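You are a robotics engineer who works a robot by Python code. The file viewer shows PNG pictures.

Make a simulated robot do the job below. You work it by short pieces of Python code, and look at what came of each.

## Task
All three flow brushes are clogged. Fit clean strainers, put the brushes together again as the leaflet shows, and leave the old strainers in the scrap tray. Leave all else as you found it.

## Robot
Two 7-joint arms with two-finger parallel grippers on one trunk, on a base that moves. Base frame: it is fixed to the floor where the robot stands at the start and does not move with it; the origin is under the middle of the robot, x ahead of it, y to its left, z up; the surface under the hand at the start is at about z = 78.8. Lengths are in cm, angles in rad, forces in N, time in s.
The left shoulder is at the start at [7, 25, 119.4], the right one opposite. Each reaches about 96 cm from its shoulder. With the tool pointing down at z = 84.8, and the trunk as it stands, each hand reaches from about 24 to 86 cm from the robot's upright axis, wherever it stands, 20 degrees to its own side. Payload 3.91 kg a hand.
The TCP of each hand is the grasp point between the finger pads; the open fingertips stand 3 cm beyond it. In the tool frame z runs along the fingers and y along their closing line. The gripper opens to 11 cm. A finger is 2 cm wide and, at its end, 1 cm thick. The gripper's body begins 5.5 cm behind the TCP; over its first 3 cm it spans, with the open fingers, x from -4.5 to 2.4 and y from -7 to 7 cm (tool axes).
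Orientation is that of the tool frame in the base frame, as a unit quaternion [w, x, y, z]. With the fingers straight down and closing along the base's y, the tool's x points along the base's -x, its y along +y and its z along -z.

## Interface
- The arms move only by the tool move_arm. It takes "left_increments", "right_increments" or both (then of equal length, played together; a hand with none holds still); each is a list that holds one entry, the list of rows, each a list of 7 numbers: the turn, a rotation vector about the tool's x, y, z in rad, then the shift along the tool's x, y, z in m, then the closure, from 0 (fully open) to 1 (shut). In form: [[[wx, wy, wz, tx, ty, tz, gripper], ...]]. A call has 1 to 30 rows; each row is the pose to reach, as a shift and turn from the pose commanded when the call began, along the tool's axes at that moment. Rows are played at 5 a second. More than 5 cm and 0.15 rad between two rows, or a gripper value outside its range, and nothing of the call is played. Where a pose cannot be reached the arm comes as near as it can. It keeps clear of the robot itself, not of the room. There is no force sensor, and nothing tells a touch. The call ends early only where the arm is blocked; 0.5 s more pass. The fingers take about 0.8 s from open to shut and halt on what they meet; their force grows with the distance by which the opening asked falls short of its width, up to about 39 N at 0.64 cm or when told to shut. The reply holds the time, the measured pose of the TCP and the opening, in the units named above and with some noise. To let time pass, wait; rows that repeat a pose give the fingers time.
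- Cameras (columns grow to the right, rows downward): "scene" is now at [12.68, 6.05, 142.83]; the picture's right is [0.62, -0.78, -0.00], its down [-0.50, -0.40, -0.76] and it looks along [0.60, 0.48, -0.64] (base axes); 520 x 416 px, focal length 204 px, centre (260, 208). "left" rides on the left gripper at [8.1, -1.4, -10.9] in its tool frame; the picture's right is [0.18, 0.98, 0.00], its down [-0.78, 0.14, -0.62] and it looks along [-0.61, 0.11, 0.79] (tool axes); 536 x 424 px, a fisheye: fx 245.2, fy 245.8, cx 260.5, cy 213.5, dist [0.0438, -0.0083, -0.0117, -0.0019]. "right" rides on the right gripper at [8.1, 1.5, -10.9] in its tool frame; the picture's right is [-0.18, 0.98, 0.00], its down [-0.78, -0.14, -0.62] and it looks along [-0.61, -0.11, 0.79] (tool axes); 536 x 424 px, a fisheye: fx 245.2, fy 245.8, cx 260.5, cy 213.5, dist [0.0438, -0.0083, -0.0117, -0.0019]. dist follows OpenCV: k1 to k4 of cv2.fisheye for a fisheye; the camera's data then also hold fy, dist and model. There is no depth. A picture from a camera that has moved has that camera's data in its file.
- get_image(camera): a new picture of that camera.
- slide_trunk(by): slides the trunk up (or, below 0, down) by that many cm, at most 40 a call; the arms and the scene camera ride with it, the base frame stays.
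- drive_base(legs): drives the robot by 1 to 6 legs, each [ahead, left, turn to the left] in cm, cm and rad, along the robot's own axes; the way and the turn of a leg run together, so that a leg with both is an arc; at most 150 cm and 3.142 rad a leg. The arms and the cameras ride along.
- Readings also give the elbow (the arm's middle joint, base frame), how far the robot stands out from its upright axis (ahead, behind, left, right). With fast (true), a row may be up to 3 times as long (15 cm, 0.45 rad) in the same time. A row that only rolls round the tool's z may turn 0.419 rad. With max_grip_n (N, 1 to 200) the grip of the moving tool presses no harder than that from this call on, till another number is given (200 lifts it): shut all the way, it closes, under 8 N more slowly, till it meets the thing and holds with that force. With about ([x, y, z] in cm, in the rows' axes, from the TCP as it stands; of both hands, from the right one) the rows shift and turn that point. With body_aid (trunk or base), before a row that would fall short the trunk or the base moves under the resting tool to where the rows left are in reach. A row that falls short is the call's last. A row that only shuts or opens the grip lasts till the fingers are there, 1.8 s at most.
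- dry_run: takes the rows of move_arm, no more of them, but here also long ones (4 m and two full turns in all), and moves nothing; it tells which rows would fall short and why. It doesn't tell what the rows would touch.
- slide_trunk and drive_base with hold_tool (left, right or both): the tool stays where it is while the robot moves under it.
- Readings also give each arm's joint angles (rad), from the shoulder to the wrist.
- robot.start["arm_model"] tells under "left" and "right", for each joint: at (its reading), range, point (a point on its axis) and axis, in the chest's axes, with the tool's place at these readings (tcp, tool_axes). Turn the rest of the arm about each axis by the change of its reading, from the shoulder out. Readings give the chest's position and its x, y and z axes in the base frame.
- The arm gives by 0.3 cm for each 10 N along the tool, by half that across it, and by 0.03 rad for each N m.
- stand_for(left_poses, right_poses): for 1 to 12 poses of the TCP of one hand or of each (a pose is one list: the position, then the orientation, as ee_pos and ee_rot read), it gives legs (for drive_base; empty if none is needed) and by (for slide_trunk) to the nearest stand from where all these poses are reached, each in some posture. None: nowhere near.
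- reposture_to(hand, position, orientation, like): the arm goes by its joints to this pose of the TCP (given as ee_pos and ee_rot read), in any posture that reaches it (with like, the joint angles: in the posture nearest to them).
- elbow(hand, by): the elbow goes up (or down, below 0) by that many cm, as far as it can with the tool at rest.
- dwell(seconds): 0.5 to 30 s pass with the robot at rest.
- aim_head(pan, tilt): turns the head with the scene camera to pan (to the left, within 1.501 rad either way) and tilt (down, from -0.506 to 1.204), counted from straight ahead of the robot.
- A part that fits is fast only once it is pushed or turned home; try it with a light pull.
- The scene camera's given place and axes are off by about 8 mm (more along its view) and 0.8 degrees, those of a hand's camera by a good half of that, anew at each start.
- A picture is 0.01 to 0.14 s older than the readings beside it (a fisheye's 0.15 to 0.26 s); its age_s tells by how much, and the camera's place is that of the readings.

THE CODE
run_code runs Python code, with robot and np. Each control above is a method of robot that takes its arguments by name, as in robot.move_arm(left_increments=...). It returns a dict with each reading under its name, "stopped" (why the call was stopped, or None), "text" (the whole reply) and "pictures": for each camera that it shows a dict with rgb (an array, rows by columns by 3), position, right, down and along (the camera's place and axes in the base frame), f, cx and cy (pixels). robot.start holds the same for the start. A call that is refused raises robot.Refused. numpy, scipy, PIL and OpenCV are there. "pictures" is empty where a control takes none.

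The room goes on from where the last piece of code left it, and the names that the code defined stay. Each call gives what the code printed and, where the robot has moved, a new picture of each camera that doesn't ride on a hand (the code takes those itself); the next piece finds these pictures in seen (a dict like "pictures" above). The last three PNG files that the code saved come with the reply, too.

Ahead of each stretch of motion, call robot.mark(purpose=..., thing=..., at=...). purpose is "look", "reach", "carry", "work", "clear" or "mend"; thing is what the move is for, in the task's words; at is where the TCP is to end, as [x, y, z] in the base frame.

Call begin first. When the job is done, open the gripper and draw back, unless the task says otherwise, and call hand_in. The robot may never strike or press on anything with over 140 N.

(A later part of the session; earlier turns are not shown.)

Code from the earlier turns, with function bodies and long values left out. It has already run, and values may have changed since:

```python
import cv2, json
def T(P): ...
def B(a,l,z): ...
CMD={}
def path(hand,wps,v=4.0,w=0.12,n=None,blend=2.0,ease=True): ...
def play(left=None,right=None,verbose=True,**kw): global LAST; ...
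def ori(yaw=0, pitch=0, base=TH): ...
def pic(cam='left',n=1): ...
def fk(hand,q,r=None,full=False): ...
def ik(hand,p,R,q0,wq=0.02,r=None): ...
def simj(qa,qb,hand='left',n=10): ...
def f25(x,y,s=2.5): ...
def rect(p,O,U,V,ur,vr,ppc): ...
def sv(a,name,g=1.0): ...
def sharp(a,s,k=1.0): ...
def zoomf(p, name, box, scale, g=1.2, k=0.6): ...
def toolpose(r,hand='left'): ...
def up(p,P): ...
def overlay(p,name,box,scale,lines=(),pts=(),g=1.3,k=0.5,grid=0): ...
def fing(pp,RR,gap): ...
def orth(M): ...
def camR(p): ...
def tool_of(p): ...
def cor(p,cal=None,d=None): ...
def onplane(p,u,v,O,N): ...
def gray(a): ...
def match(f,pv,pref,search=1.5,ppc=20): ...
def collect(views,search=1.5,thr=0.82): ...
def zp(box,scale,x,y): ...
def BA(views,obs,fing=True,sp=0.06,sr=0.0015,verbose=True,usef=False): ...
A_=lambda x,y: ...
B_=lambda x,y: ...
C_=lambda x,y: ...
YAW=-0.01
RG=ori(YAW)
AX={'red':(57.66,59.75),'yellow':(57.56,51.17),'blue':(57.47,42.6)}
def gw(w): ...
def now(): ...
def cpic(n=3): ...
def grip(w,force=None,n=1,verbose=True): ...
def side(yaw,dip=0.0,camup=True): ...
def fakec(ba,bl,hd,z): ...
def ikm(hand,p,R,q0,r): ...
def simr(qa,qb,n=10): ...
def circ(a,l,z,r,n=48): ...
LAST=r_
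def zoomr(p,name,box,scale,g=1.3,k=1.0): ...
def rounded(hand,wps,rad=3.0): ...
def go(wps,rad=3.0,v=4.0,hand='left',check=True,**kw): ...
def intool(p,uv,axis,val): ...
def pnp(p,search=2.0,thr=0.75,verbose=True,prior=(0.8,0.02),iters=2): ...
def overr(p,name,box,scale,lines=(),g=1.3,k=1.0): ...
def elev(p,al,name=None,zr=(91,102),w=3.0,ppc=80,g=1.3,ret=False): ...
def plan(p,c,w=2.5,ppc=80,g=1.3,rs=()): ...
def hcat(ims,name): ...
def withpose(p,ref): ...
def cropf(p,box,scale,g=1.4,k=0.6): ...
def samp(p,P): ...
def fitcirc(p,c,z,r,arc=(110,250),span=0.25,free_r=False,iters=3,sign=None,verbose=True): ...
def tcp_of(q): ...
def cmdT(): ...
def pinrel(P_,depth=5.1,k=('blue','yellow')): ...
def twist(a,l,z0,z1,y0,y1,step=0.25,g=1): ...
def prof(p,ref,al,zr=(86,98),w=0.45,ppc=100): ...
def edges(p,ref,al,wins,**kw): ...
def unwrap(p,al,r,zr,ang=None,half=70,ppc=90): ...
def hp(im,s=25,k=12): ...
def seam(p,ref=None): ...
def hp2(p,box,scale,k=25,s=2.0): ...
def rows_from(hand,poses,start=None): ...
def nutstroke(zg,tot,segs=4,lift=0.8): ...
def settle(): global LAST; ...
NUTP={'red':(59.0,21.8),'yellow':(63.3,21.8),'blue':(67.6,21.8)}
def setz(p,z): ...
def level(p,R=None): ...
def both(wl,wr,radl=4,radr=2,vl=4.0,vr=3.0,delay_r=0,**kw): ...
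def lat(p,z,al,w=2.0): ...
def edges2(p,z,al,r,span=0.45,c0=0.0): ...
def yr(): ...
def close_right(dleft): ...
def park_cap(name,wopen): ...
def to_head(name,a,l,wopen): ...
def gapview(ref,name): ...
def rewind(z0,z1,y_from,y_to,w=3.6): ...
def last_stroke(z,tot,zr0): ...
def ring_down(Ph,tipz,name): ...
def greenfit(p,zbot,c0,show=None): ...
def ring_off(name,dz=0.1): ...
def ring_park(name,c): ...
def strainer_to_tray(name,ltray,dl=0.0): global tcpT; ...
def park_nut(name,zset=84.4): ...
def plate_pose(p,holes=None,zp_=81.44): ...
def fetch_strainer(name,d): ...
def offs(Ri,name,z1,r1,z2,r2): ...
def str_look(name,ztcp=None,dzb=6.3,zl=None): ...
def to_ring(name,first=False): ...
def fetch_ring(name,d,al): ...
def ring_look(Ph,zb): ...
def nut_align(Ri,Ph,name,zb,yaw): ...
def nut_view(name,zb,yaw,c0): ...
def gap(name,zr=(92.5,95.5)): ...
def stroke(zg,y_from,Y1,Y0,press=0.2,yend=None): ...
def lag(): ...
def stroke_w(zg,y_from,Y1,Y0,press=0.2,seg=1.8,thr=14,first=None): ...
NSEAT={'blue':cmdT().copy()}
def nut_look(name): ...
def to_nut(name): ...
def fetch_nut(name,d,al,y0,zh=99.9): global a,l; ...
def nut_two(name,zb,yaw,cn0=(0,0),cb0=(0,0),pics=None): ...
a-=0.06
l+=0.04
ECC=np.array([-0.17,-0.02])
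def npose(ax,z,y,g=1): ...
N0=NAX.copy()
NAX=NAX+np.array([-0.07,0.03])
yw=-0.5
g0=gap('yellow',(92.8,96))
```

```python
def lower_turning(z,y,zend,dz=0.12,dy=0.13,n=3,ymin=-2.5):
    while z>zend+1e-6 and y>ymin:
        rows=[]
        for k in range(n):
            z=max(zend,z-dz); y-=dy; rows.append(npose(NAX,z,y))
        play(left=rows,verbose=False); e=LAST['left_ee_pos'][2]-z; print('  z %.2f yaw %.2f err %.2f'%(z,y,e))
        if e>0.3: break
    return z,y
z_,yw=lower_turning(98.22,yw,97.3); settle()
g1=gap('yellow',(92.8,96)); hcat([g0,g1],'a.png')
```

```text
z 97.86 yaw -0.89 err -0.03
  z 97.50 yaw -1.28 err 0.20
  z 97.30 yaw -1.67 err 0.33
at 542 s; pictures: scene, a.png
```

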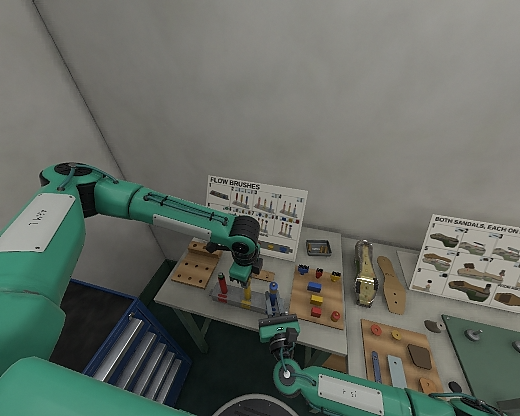

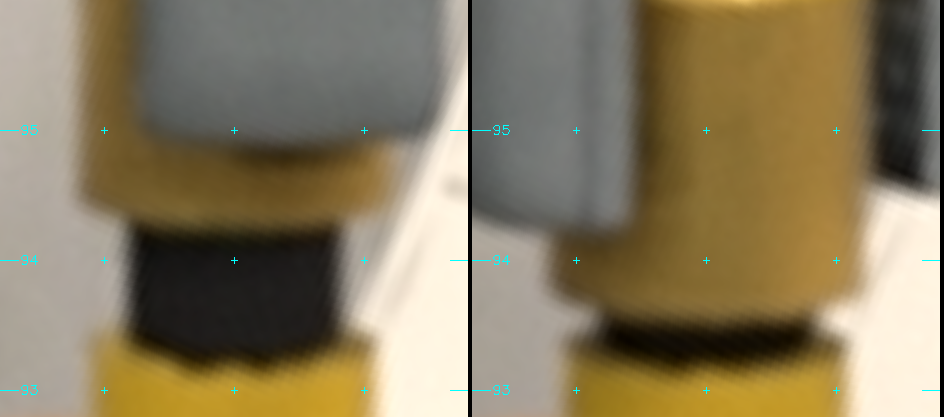

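```python
ys=np.linspace(yw,-4.2,9)[1:]
play(left=[npose(NAX,97.38,y) for y in ys]); tot=4.2-1.28
c=cmdT(); a,l=c[:2]
def rewind2(c_from,ax,zg,y_from,y_to,w=3.6):
    R=ori(YAW+y_from)
    play(left=[(B(c_from[0],c_from[1],c_from[2]),R,gw(w)),(B(ax[0],ax[1],zg),R,gw(w))]+twist(ax[0],ax[1],zg,zg,y_from,y_to,0.41,gw(w)),verbose=False); grip(0,200,verbose=False)
def full_stroke(zg,y_from,Y1,Y0,press=0.2):
    global a,l
    rewind2(cmdT(),NAX,zg,y_from,Y1); a,l=NAX
    play(left=[(B(a,l,zg-press),ori(YAW+Y1-0.1),1)]+twist(a,l,zg-press,zg-press,Y1-0.1,Y0,0.38)); print('lag %.0f'%lag()); return Y1-Y0
ga=gap('yellow',(92.8,95))
tot+=full_stroke(97.45,-4.2,1.35,-4.2); gb=gap('yellow',(92.8,95))
tot+=full_stroke(97.4,-4.2,1.35,-4.2); settle(); gc=gap('yellow',(92.8,95))
hcat([ga,gb,gc],'a.png'); print(tot)
```

```text
left t 544.6 T [57.54 51.35 97.56] err [ 0.08 -0.01  0.18] rot err [ 6. -2. -5.] gap 2.35 q [1.655, 0.637, -2.065, 2.112, 1.384, -1.161, -2.7]
left t 552.8 T [57.61 51.1  97.42] err [ 0.05 -0.12  0.17] rot err [ 5. -4. -1.] gap 2.32 q [1.669, 0.621, -2.084, 2.107, 1.391, -1.145, -2.695]
lag 1
left t 560.9 T [57.49 51.17 97.37] err [-0.07 -0.05  0.17] rot err [5. 2. 6.] gap 2.36 q [1.66, 0.628, -2.08, 2.11, 1.379, -1.145, -2.702]
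lag -6
14.020000000000001
at 561 s; pictures: scene, a.png
```

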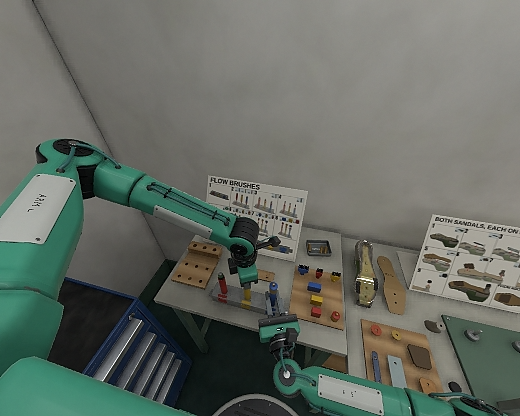

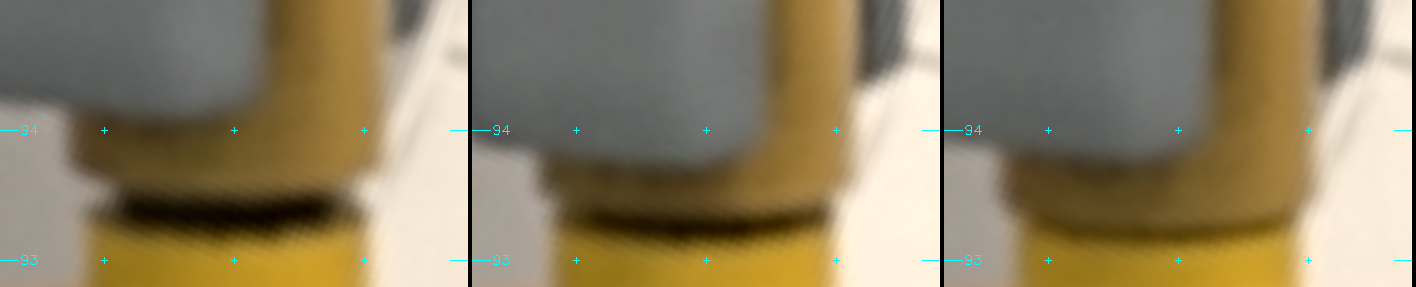

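```python
def final_stroke(zg,y_from,Y1,Y0,first,press=0.15):
    global a,l
    rewind2(cmdT(),NAX,zg,y_from,Y1); a,l=NAX; y=Y1-first; z=zg-press
    play(left=[(B(a,l,z),ori(YAW+Y1-0.1),1)]+twist(a,l,z,z,Y1-0.1,y,0.38),verbose=False); L=[lag()]; print('yaw %.2f lag %.0f gap %.2f'%(y,L[-1],LAST['left_finger_gap']))
    while y>Y0+1e-6:
        y=max(Y0,y-0.33); play(left=[(B(a,l,z),ori(YAW+y),1)],verbose=False); L.append(lag()); print('yaw %.2f lag %.0f gap %.2f'%(y,L[-1],LAST['left_finger_gap']))
        if sum(x>9 for x in L[-3:])>=2: break
    settle(); return Y1-y,y
d_,yw=final_stroke(97.35,-4.2,1.35,-4.25,3.6); tot+=d_; print(tot)
gd=gap('yellow',(92.8,95)); hcat([gb,gc,gd],'a.png')
```

```text
yaw -2.25 lag -6 gap 2.30
yaw -2.58 lag -3 gap 2.30
yaw -2.91 lag 2 gap 2.30
yaw -3.24 lag 5 gap 2.33
yaw -3.57 lag 14 gap 2.40
yaw -3.90 lag 5 gap 2.34
yaw -4.23 lag 11 gap 2.35
19.6
at 573 s; pictures: scene, a.png
```

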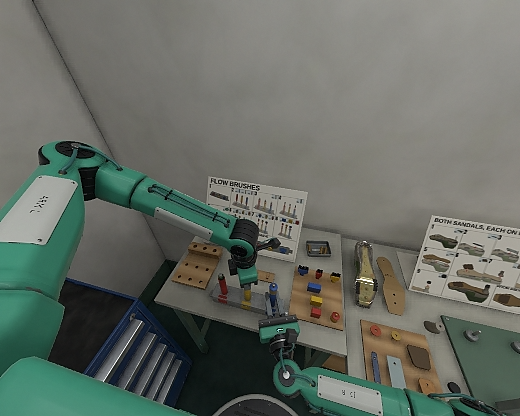

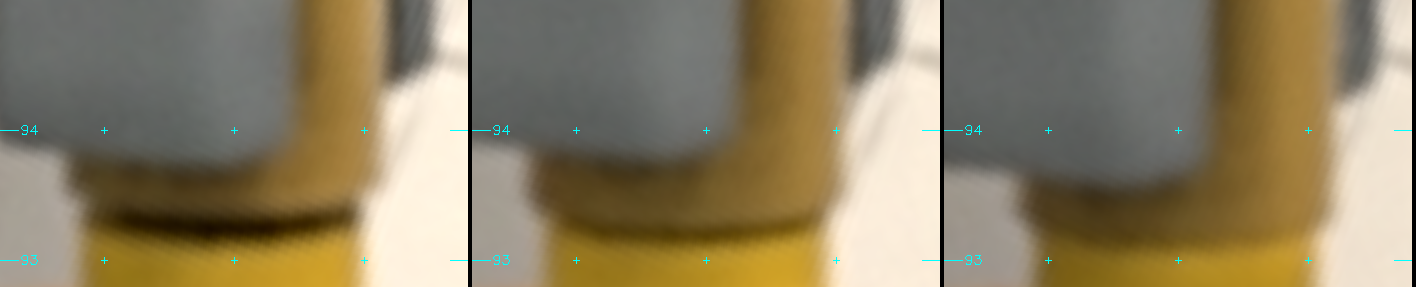

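```python
robot.mark(purpose='clear',thing='nut on the yellow flow brush',at=list(map(float,B(a,l,101))))
grip(3.7); NSEAT['yellow']=cmdT().copy()
def go_unwind(wps,y_from,rad,i0=2,rate=0.3,v=3.0):
    R_=CMD['left'][1]
    pl=path('left',rounded('left',[(w[0],R_)+tuple(w[2:]) for w in wps],rad),v=v)
    m=int(np.ceil(abs(y_from)/rate))+2; assert i0+m<=len(pl),(m,len(pl))
    wts=np.r_[0.33,0.67,np.ones(m-4),0.67,0.33]; cum=np.r_[np.zeros(i0),np.cumsum(wts)/wts.sum(),np.ones(len(pl)-i0-m)]
    pl=[(p[0],ori(YAW+y_from*(1-f)),p[2]) for p,f in zip(pl,cum)]
    assert len(pl)<=30,len(pl)
    r=robot.dry_run(left_increments=[rows_from('left',pl)])
    if 'every row is in reach' not in r['text']: print(r['text']); raise RuntimeError('not in reach')
    r=play(left=pl,fast=True)
    if r['stopped']: raise RuntimeError('stopped')
    print('   elbow',T(r['left_elbow']),len(pl))
c=cmdT(); pa,pl_=NUTP['red']
robot.mark(purpose='reach',thing='nut of the red flow brush',at=list(map(float,B(pa,pl_,84.4))))
go_unwind([(B(c[0],c[1],101.5),RG,None,1.5),(B(c[0]+0.7,c[1]-2,103.3),RG),(B(59.5,31,103),RG),(B(pa-0.15,pl_+0.3,95),RG,gw(3.7)),(B(pa-0.15,pl_,89.5),RG,None,3.0),(B(pa-0.15,pl_,87.5),RG,None,1.2)],yw,rad=[1,2,4,3,0],i0=1,rate=0.32,v=2.6); settle()
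Ri=pnp(pic('right',4)); Ph,ims=nut_look('red')
hcat([elev(Ri,AX['yellow'],zr=(92,98),ppc=90,w=1.6,g=1.4)]+ims,'a.png')
```

```text
left t 573.5 T [57.5  51.09 97.24] err [-0.06 -0.13  0.04] rot err [ 2. -1. -5.] gap 3.66 q [1.648, 0.627, -2.082, 2.101, 1.374, -1.141, -2.723]
left t 578.6 T [58.98 21.66 87.39] err [ 0.13 -0.14 -0.11] rot err [ 0. -2. -2.] gap 3.66 q [1.368, -0.122, -1.984, 1.408, 1.417, -1.161, 1.606]
   elbow [ 57.95  55.32 121.65] 21
pnp 20 rms 0.28 [-0.3  -0.56  0.36] [ 6.96 13.42 -9.14]
tcp [58.85 21.8  87.45]
circle [59.06 21.78] z 83.50 r 1.240 rms 0.008
circle [59.08 21.8 ] z 80.65 r 1.200 rms 0.007
top - tcp [ 0.21 -0.02] foot - tcp [ 0.23 -0.  ]
at 579 s; pictures: scene, a.png
```

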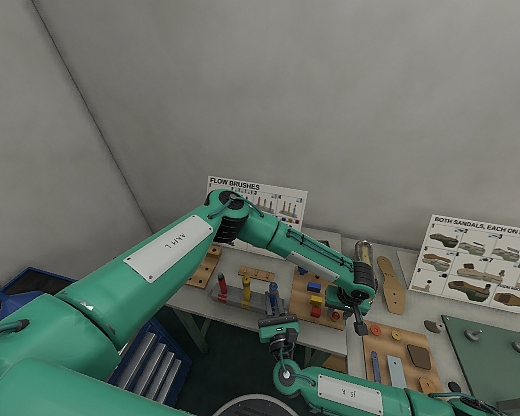

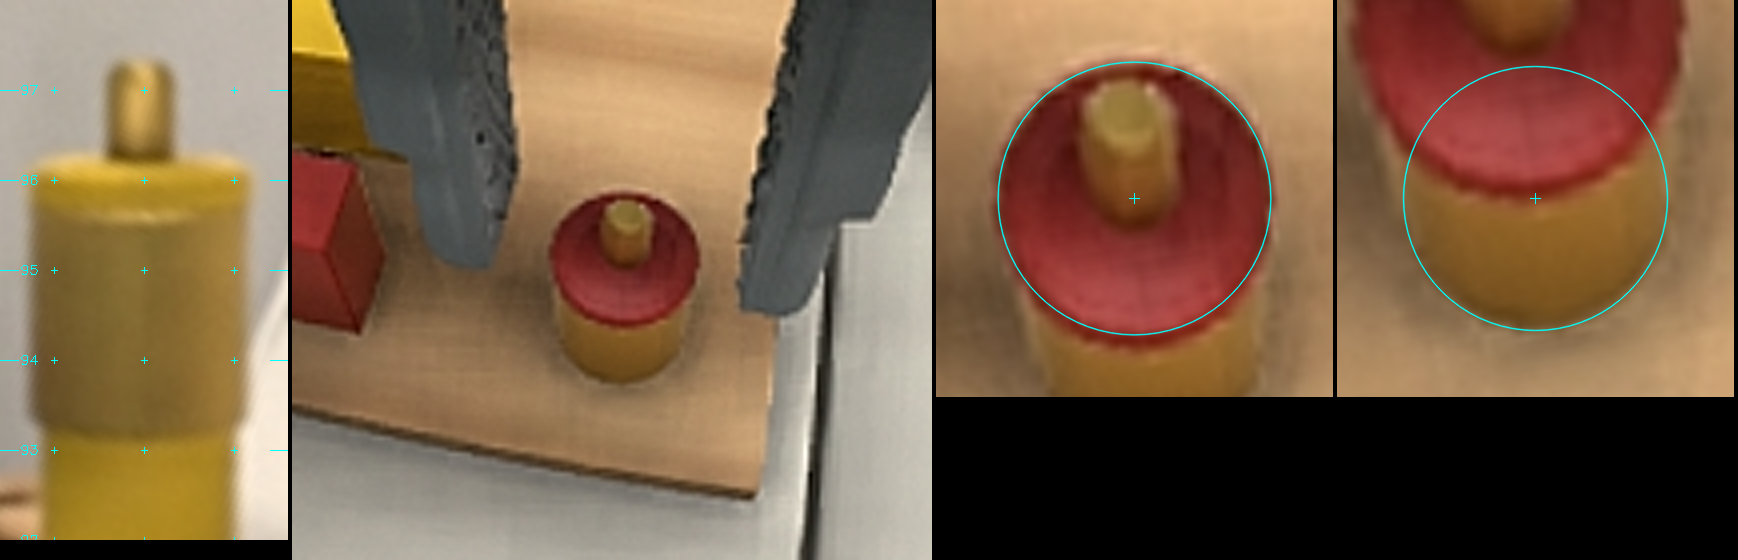

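```python
fetch_nut('red',np.array([0.18,0.0,-3.05]),(57.78,59.85),0.0,99.7)
d=nut_two('red',96.0,0.0)
```

```text
left t 580.4 T [59.02 21.86 84.34] err [-0.01  0.06 -0.11] rot err [-1.  4.  0.] gap 3.28 q [1.314, -0.14, -2.018, 1.342, 1.396, -1.124, 1.578]
   elbow [ 57.39  54.92 120.03]
left t 581.2 T [59.02 21.83 84.18] err [-0.01  0.03 -0.27] rot err [-1.  6.  0.] gap 2.34 q [1.314, -0.138, -2.018, 1.34, 1.398, -1.124, 1.574]
left t 586.0 T [57.85 59.74 99.73] err [ 0.07 -0.11  0.03] rot err [-3.  6. -2.] gap 2.34 q [1.653, 0.892, -2.023, 2.161, 1.391, -1.223, 1.288]
   elbow [ 46.21  92.74 131.75]
right: barrel -0.067 spigot -0.059 ring -0.042 nut 0.031 (w 2.36) [ 0.9  -0.43]
nut top-tcp [0.2 0. ] bottom-tcp [0.14 0.01] left lateral barrel [-1.1   1.11] -0.005762893525871671 => barrel - nut [-0.11 -0.01]
at 587 s; pictures: scene, a.png
```

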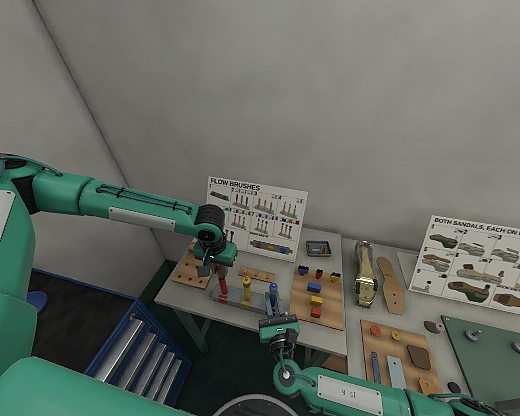

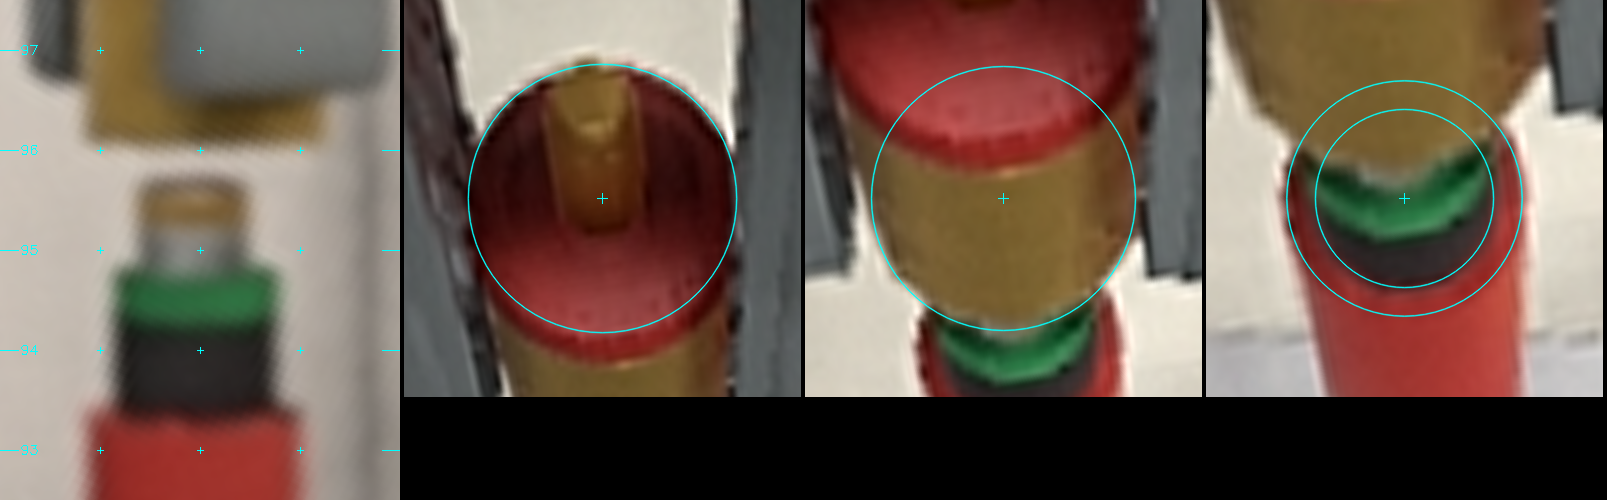

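```python
a-=0.08; l-=0.0
go([(B(a,l,98.55),RG,None,0.45)],rad=0); settle()
d=nut_two('red',94.97,0.0,cn0=np.array([0.17,0.0]))
```

```text
left t 587.8 T [57.59 59.66 98.65] err [-0.11 -0.19  0.1 ] rot err [-1.  8. -2.] gap 2.34 q [1.632, 0.888, -2.03, 2.155, 1.368, -1.211, 1.295]
   elbow [ 46.43  92.32 131.58]
right: barrel -0.056 spigot -0.047 ring -0.031 nut -0.102 (w 2.38) [ 0.9  -0.43]
nut top-tcp [0.2 0. ] bottom-tcp [ 0.14 -0.01] left lateral barrel [-1.07  1.09] 0.03166699884627899 => barrel - nut [0.07 0.02]
at 588 s; pictures: scene, a.png
```

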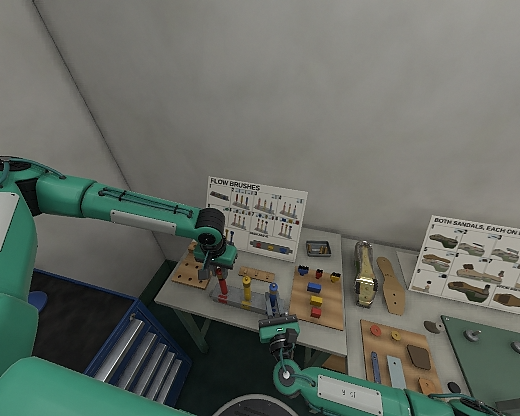

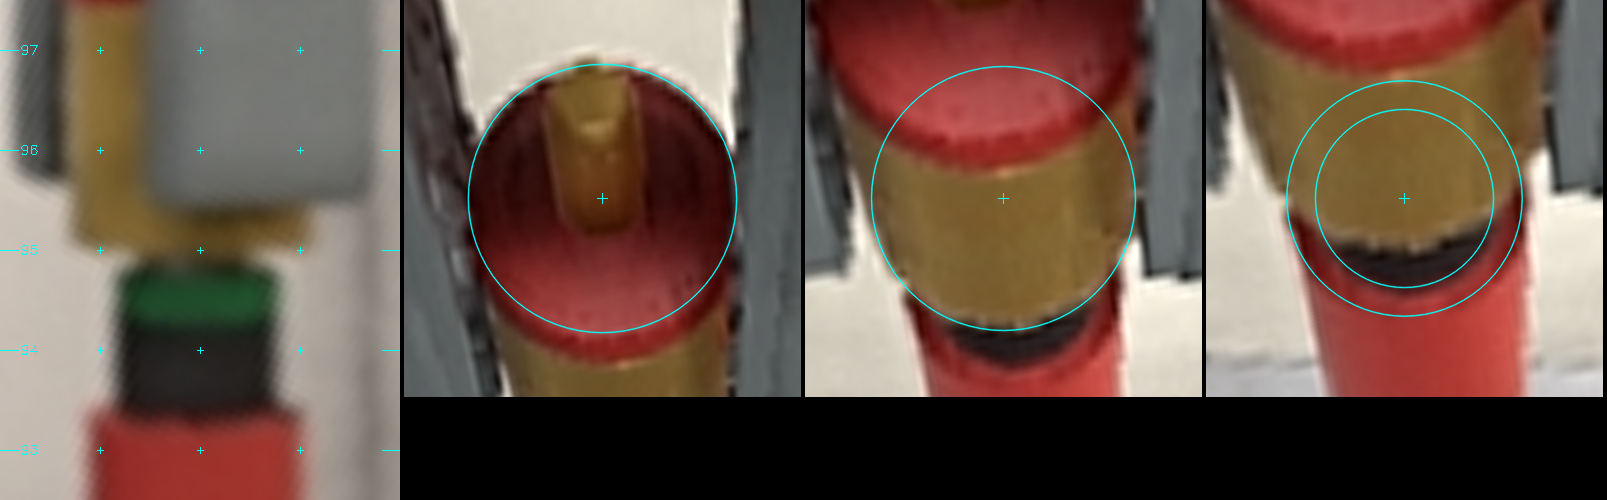

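```python
ECC=np.array([0.06,0.0]); NAX=np.array([a,l])+ECC+np.array([0.05,0.01])
robot.mark(purpose='work',thing='nut of the red flow brush',at=list(map(float,B(*NAX,97.1))))
z_,yw=lower_turning(98.55,0.0,97.05,dz=0.125,dy=0.1); settle()
g1=gap('red',(92.8,96)); hcat([g1],'a.png')
```

```text
z 98.17 yaw -0.30 err 0.23
  z 97.80 yaw -0.60 err 0.59
at 591 s; pictures: scene, a.png
```

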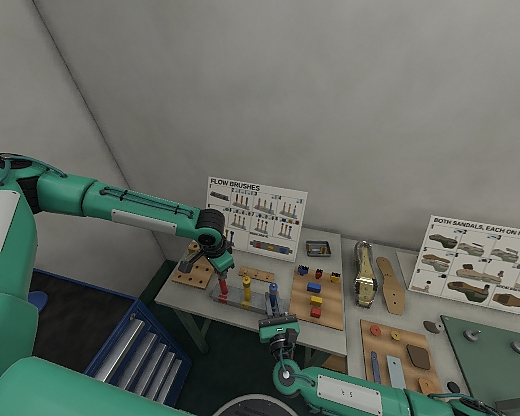

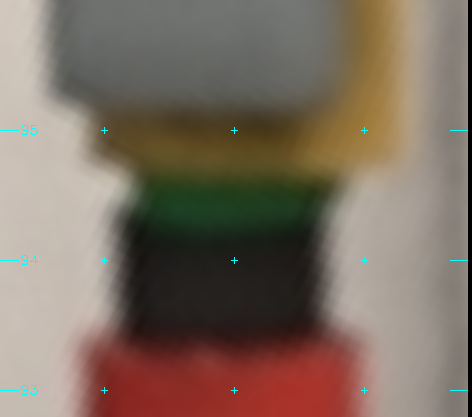

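```python
d=nut_two('red',94.78,yw,cn0=np.array([0.14,-0.1]))
```

```text
right: barrel -0.108 spigot -0.104 ring -0.003 nut 0.071 (w 2.40) [ 0.9  -0.43]
nut top-tcp [ 0.17 -0.11] bottom-tcp [ 0.11 -0.07] left lateral barrel [-1.14  1.07] -0.03297528959494789 => barrel - nut [-0.14  0.12]
at 591 s; pictures: a.png
```

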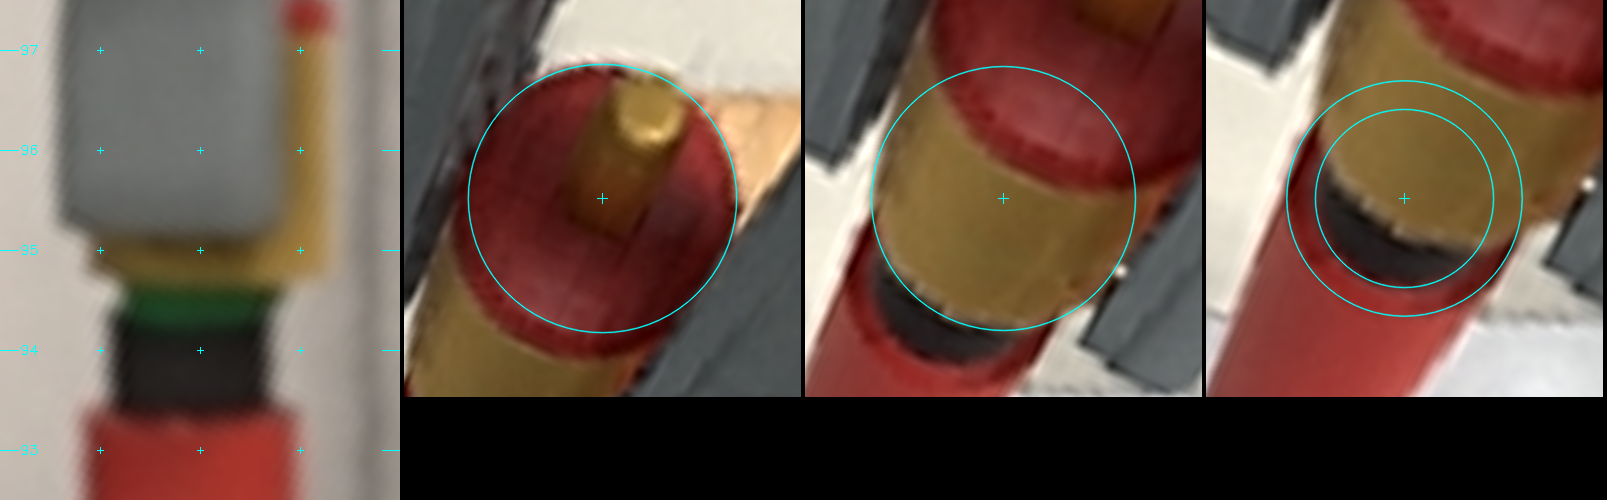

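```python
N0=NAX.copy(); NAX=NAX+np.array([-0.08,0.07])
play(left=[npose(N0,98.3,yw),npose(NAX,98.42,yw),npose(NAX,98.4,yw-0.05)],verbose=False)
def lower_turning(z,y,zend,dz=0.12,dy=0.13,n=3,ymin=-2.5,thr=0.22):
    while z>zend+1e-6 and y>ymin:
        rows=[]
        for k in range(n):
            z=max(zend,z-dz); y-=dy; rows.append(npose(NAX,z,y))
        play(left=rows,verbose=False); e=LAST['left_ee_pos'][2]-z; print('  z %.2f yaw %.2f err %.2f'%(z,y,e))
        if e>thr: break
    return z,y
z_,yw=lower_turning(98.4,yw-0.05,97.05,dz=0.125,dy=0.1); settle()
d=nut_two('red',LAST['left_ee_pos'][2]-3.6,yw,cn0=np.array([0.1,-0.15]))
```

```text
z 98.03 yaw -0.95 err 0.39
right: barrel -0.045 spigot -0.037 ring -0.019 nut -0.129 (w 2.35) [ 0.9  -0.44]
nut top-tcp [ 0.12 -0.17] bottom-tcp [ 0.08 -0.11] left lateral barrel [-0.94  1.23] 0.1345620178753993 => barrel - nut [ 0.  -0.2]
at 593 s; pictures: scene, a.png
```

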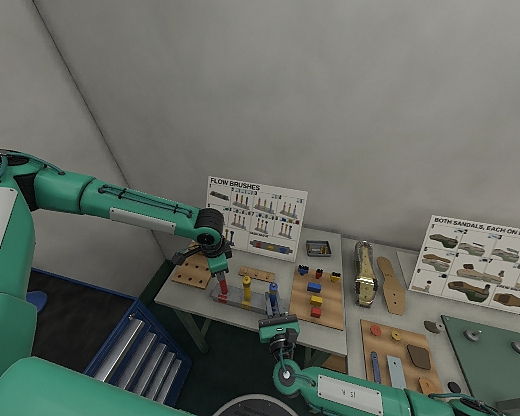

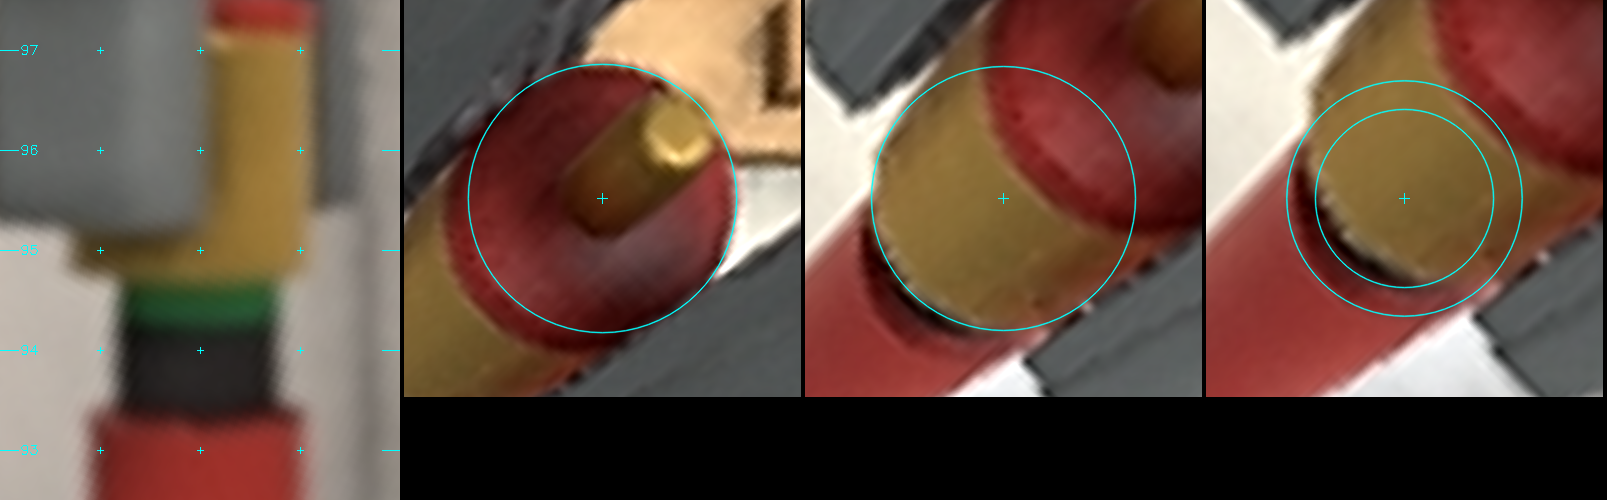

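```python
N0=NAX.copy(); NAX=NAX+np.array([0.01,-0.13])
play(left=[npose(N0,98.3,yw)]+[npose(N0+(NAX-N0)*t,98.3,yw) for t in (0.33,0.67,1)]+[npose(NAX,98.2,yw)]); settle()
d=nut_two('red',LAST['left_ee_pos'][2]-3.6,yw,cn0=np.array([0.1,-0.15]))
```

```text
left t 594.4 T [57.67 59.65 98.38] err [-0.03 -0.2   0.18] rot err [ 4. -1. -4.] gap 2.34 q [1.681, 0.874, -2.094, 2.155, 1.379, -1.166, 0.356]
right: barrel -0.033 spigot -0.017 ring -0.004 nut -0.108 (w 2.39) [ 0.9  -0.44]
nut top-tcp [ 0.12 -0.17] bottom-tcp [ 0.09 -0.11] left lateral barrel [-1.01  1.16] 0.03262049060564842 => barrel - nut [ 0.03 -0.14]
at 595 s; pictures: scene, a.png
```

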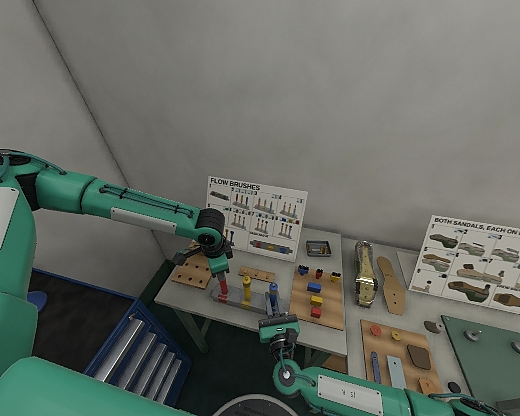

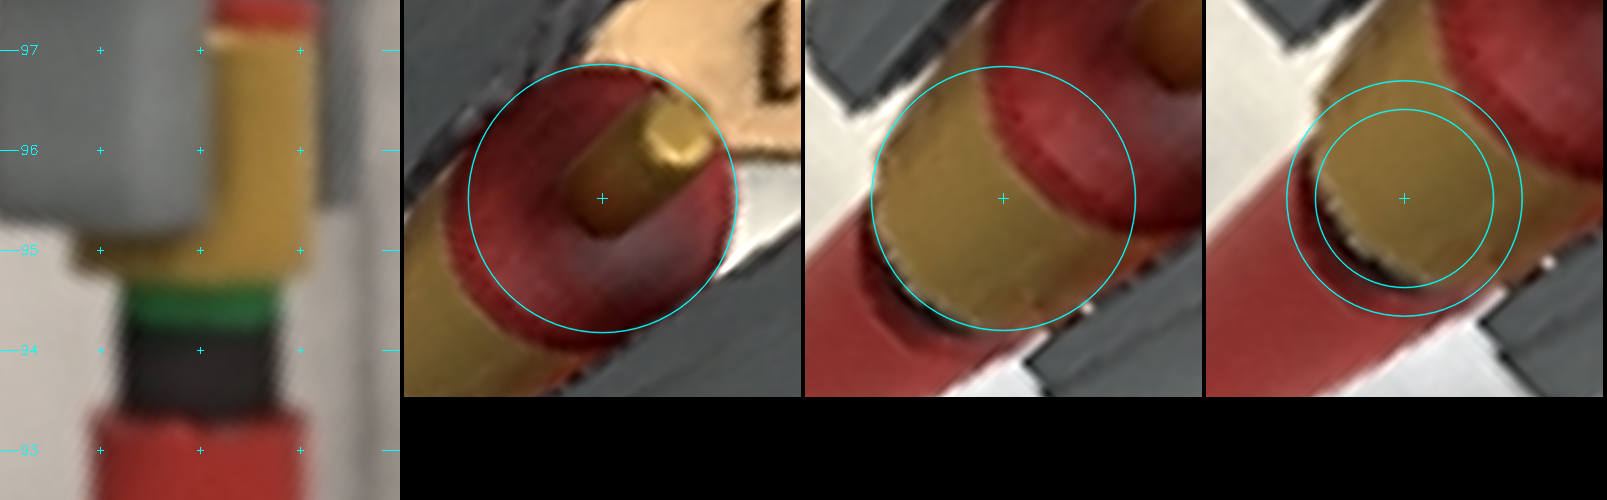

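```python
N0=NAX.copy(); NAX=NAX+np.array([0.02,-0.02])
play(left=[npose(N0,98.45,yw),npose(NAX,98.62,yw),npose(NAX,98.5,yw)]); settle()
d=nut_two('red',LAST['left_ee_pos'][2]-3.6,yw,cn0=np.array([0.1,-0.15]))
```

```text
left t 595.6 T [57.7  59.7  98.51] err [-0.02 -0.12  0.01] rot err [ 6.  0. -4.] gap 2.34 q [1.682, 0.874, -2.091, 2.155, 1.384, -1.169, 0.354]
right: barrel -0.053 spigot -0.043 ring -0.034 nut -0.058 (w 2.36) [ 0.9  -0.44]
nut top-tcp [ 0.12 -0.17] bottom-tcp [ 0.09 -0.1 ] left lateral barrel [-1.15  1.04] -0.05569033531238432 => barrel - nut [0.04 0.04]
at 596 s; pictures: scene, a.png
```

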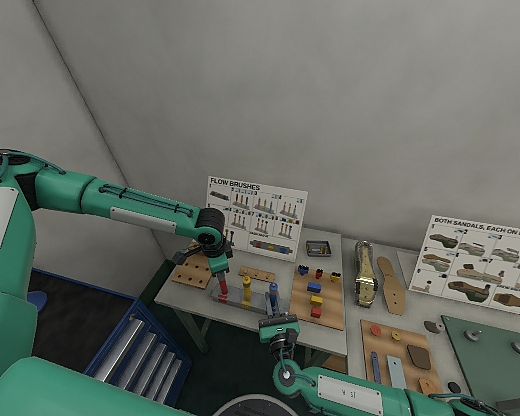

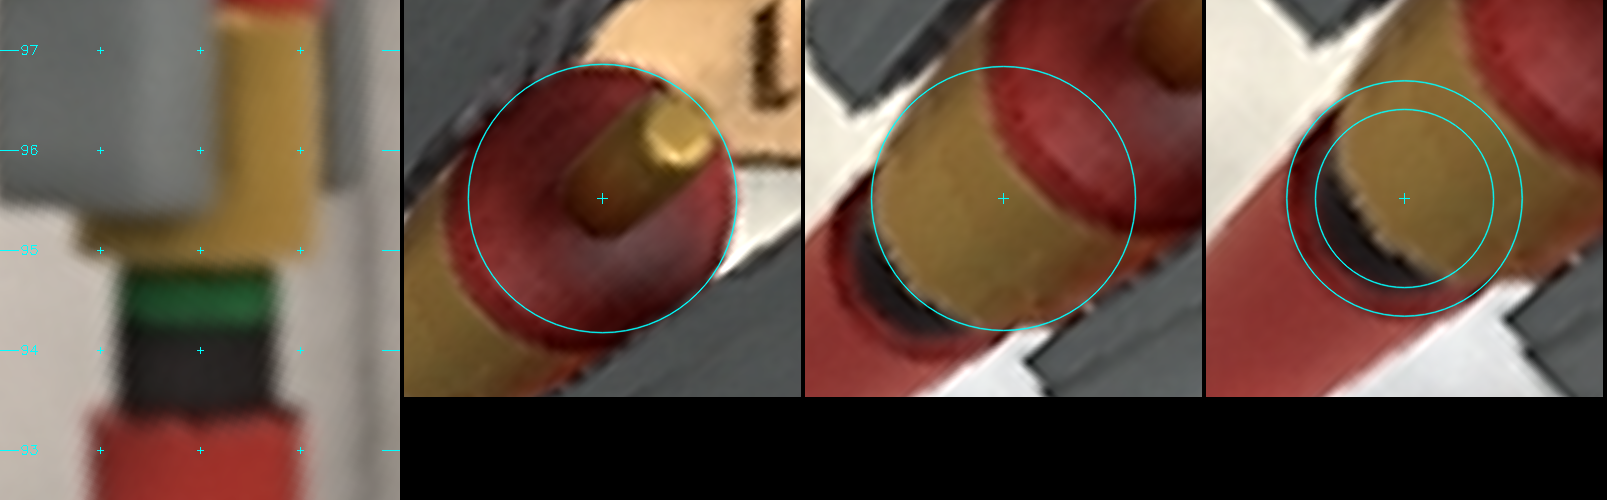

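```python
NAX=NAX+np.array([0.015,0.015])
play(left=[npose(NAX,z,yw) for z in (98.4,98.25,98.08)]); z_=98.08
if LAST['left_ee_pos'][2]-z_<0.2: z_,yw=lower_turning(z_,yw,97.05,dz=0.125,dy=0.08,thr=0.25)
settle(); d=nut_two('red',LAST['left_ee_pos'][2]-3.6,yw,cn0=np.array([0.1,-0.15]))
```

```text
left t 597.0 T [57.79 59.66 98.35] err [ 0.05 -0.18  0.27] rot err [ 4. -1. -4.] gap 2.34 q [1.677, 0.871, -2.091, 2.15, 1.381, -1.168, 0.353]
right: barrel -0.027 spigot -0.020 ring -0.011 nut 0.030 (w 2.36) [ 0.9  -0.43]
nut top-tcp [ 0.12 -0.17] bottom-tcp [ 0.08 -0.1 ] left lateral barrel [-1.14  1.07] -0.014861764025745683 => barrel - nut [-0.02  0.08]
at 598 s; pictures: scene, a.png
```

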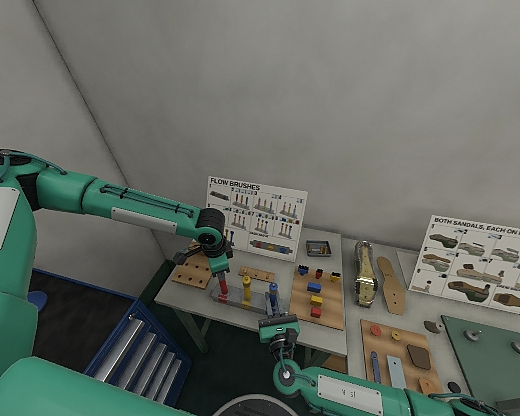

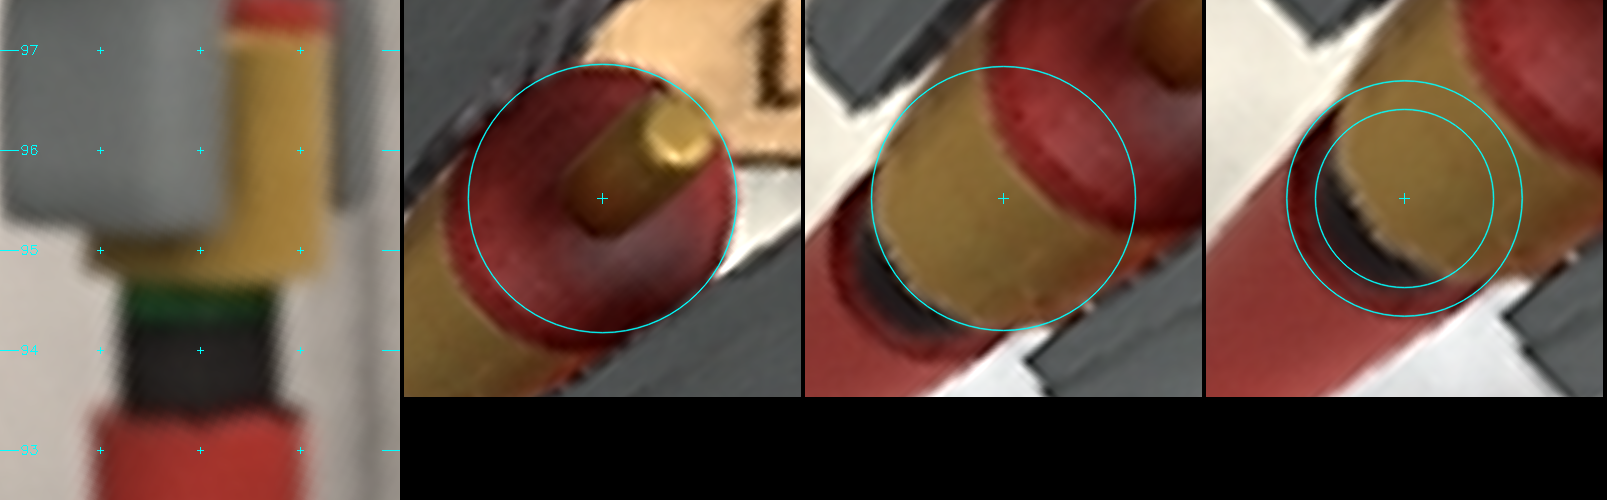

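```python
Ri=pnp(pic('right',16)); Ph=cpic(10)
q=setz(level(Ph),98.37)
hcat([elev(Ri,AX['red'],zr=(92.8,96),ppc=220,w=1.7,g=1.9),plan(q,(*(tcp_of(q)[:2]+[0.05,0]),94.4),1.8,190,2.2,(0.83,))],'a.png')
sc_=pic('scene',6); hcat([np.clip(cv2.resize(np.asarray(sc_['rgb'],np.float32)[250:310,195:255],None,fx=10,fy=10,interpolation=cv2.INTER_CUBIC)*1.5,0,255).astype(np.uint8)],'b.png')
```

```text
pnp 22 rms 0.27 [-0.17 -0.53  0.4 ] [ 4.52 12.34 -7.58]
at 598 s; pictures: a.png, b.png
```

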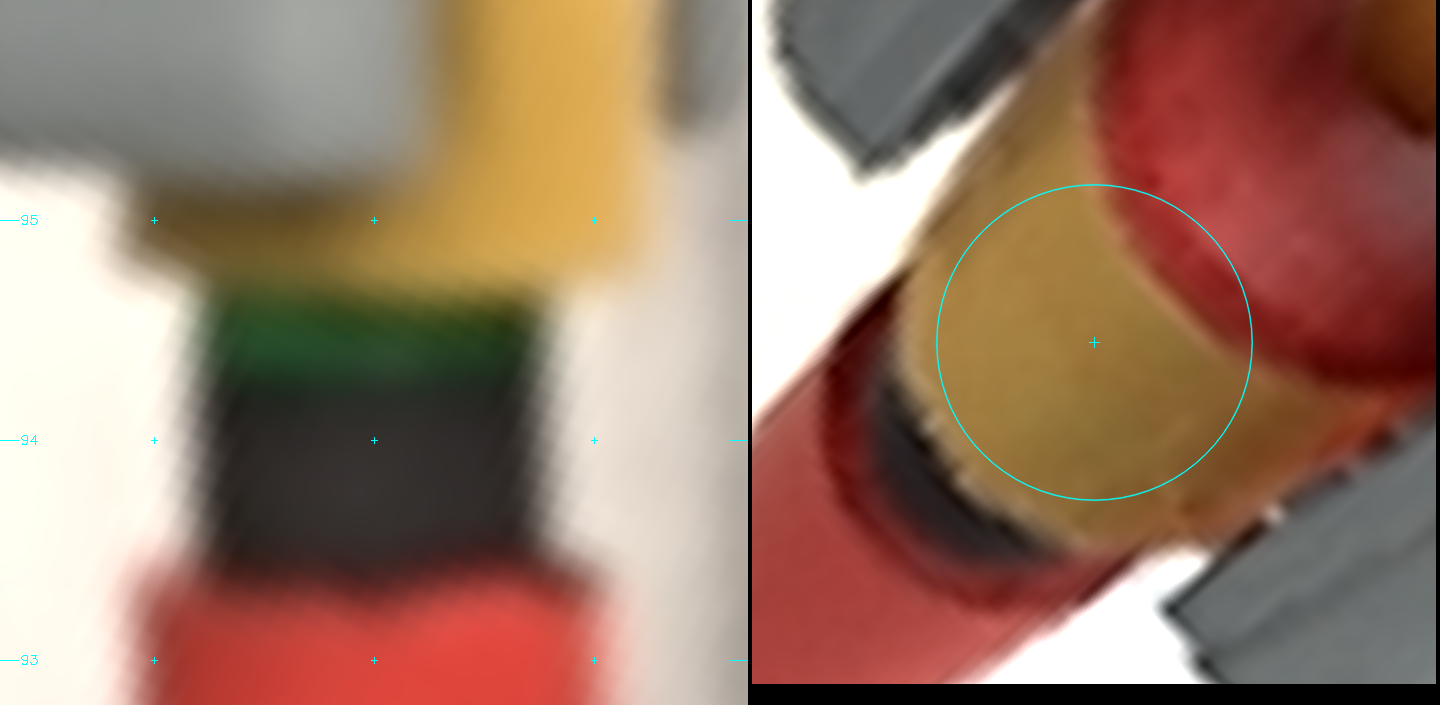

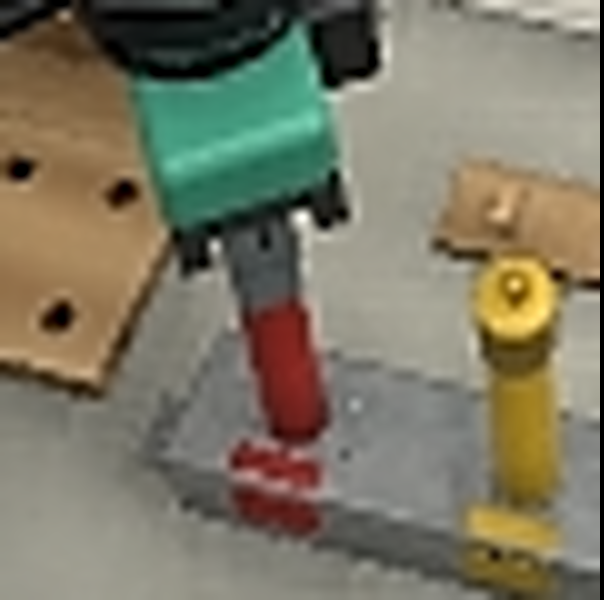

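```python
N0=NAX.copy(); NAX=NAX+np.array([-0.025,0.075])
play(left=[npose(N0,98.45,yw),npose(NAX,98.6,yw),npose(NAX,98.5,yw),npose(NAX,98.4,yw),npose(NAX,98.25,yw),npose(NAX,98.08,yw)]); z_=98.08
if LAST['left_ee_pos'][2]-z_<0.18: z_,yw=lower_turning(z_,yw,97.05,dz=0.125,dy=0.08,thr=0.25)
settle(); d=nut_two('red',LAST['left_ee_pos'][2]-3.6,yw,cn0=np.array([0.1,-0.15]))
```

```text
left t 599.2 T [57.84 59.76 98.23] err [ 0.13 -0.16  0.15] rot err [ 6.  0. -4.] gap 2.34 q [1.674, 0.876, -2.091, 2.149, 1.377, -1.166, 0.351]
  z 97.70 yaw -1.19 err 0.16
  z 97.33 yaw -1.43 err 0.18
  z 97.05 yaw -1.67 err 0.45
right: barrel -0.059 spigot -0.081 ring 0.008 nut -0.074 (w 2.41) [ 0.9  -0.43]
nut top-tcp [-0.02 -0.2 ] bottom-tcp [ 0.   -0.14] left lateral barrel [-1.08  1.12] 0.0006107131505386221 => barrel - nut [-0.02 -0.02]
at 603 s; pictures: scene, a.png
```

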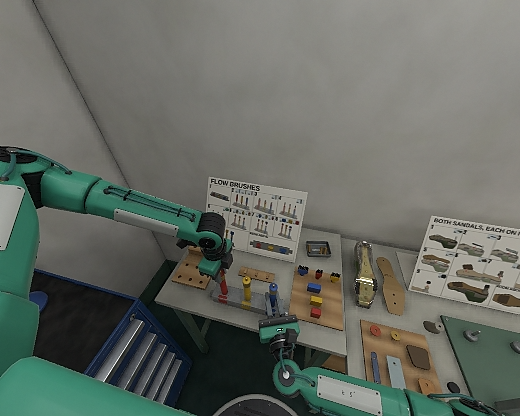

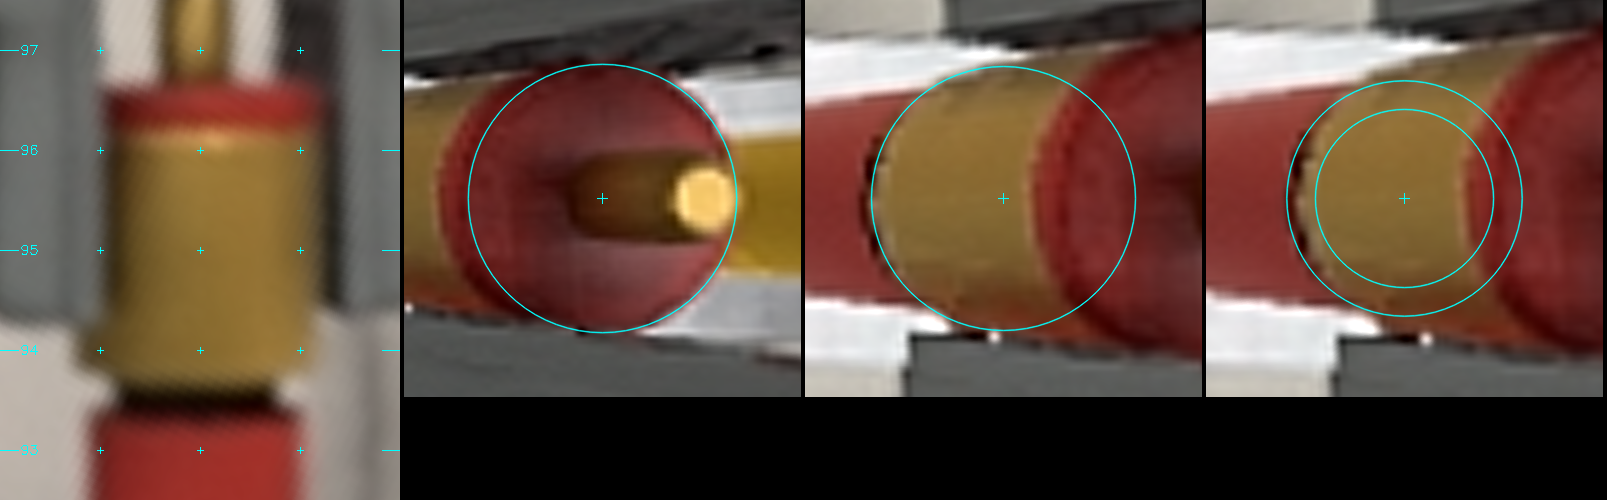

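```python
ys=np.linspace(yw,-4.05,8)[1:]
play(left=[npose(NAX,97.2,y) for y in ys]); tot=4.05-1.5
ga=gap('red',(92.8,95))
tot+=full_stroke(97.4,-4.05,1.55,-4.05); gb=gap('red',(92.8,95))
tot+=full_stroke(97.4,-4.05,1.55,-4.05); settle(); gc=gap('red',(92.8,95))
hcat([ga,gb,gc],'a.png'); print(tot)
```

```text
left t 604.8 T [57.71 59.67 97.37] err [-0.07 -0.15  0.17] rot err [ 4. -1. -0.] gap 2.34 q [1.705, 0.838, -2.171, 2.142, 1.358, -1.105, -2.724]
left t 613.1 T [57.68 59.84 97.24] err [-0.07 -0.03  0.04] rot err [-2. -1.  2.] gap 2.32 q [1.731, 0.836, -2.19, 2.143, 1.379, -1.094, -2.733]
lag -2
left t 621.3 T [57.73 59.75 97.42] err [-0.02 -0.12  0.22] rot err [4. 1. 4.] gap 2.36 q [1.723, 0.836, -2.189, 2.143, 1.363, -1.093, -2.726]
lag -4
13.749999999999998
at 622 s; pictures: scene, a.png
```

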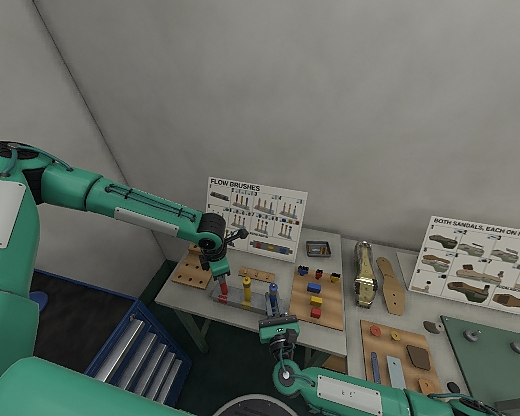

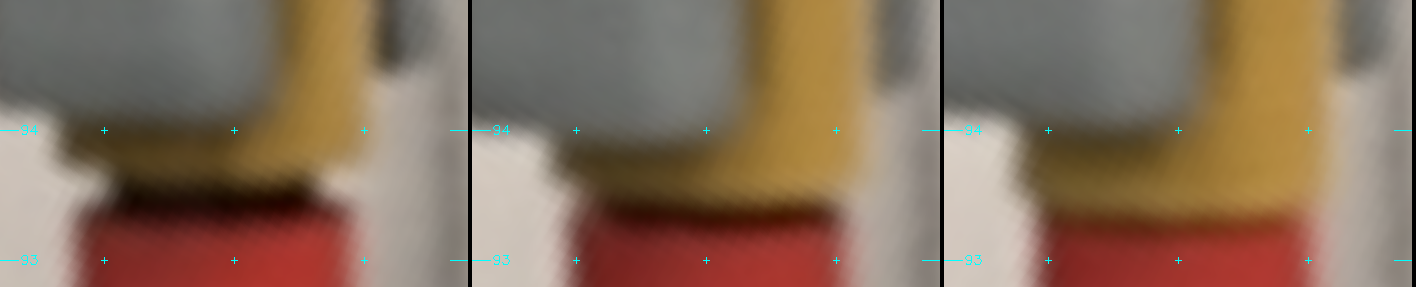

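```python
d_,yw=final_stroke(97.35,-4.05,1.57,-4.09,4.3); tot+=d_; print(tot)
gd=gap('red',(92.8,95)); hcat([gb,gc,gd],'a.png')
```

```text
yaw -2.73 lag -3 gap 2.37
yaw -3.06 lag 4 gap 2.36
yaw -3.39 lag 4 gap 2.34
yaw -3.72 lag 12 gap 2.33
yaw -4.05 lag 13 gap 2.40
19.369999999999997
at 633 s; pictures: scene, a.png
```

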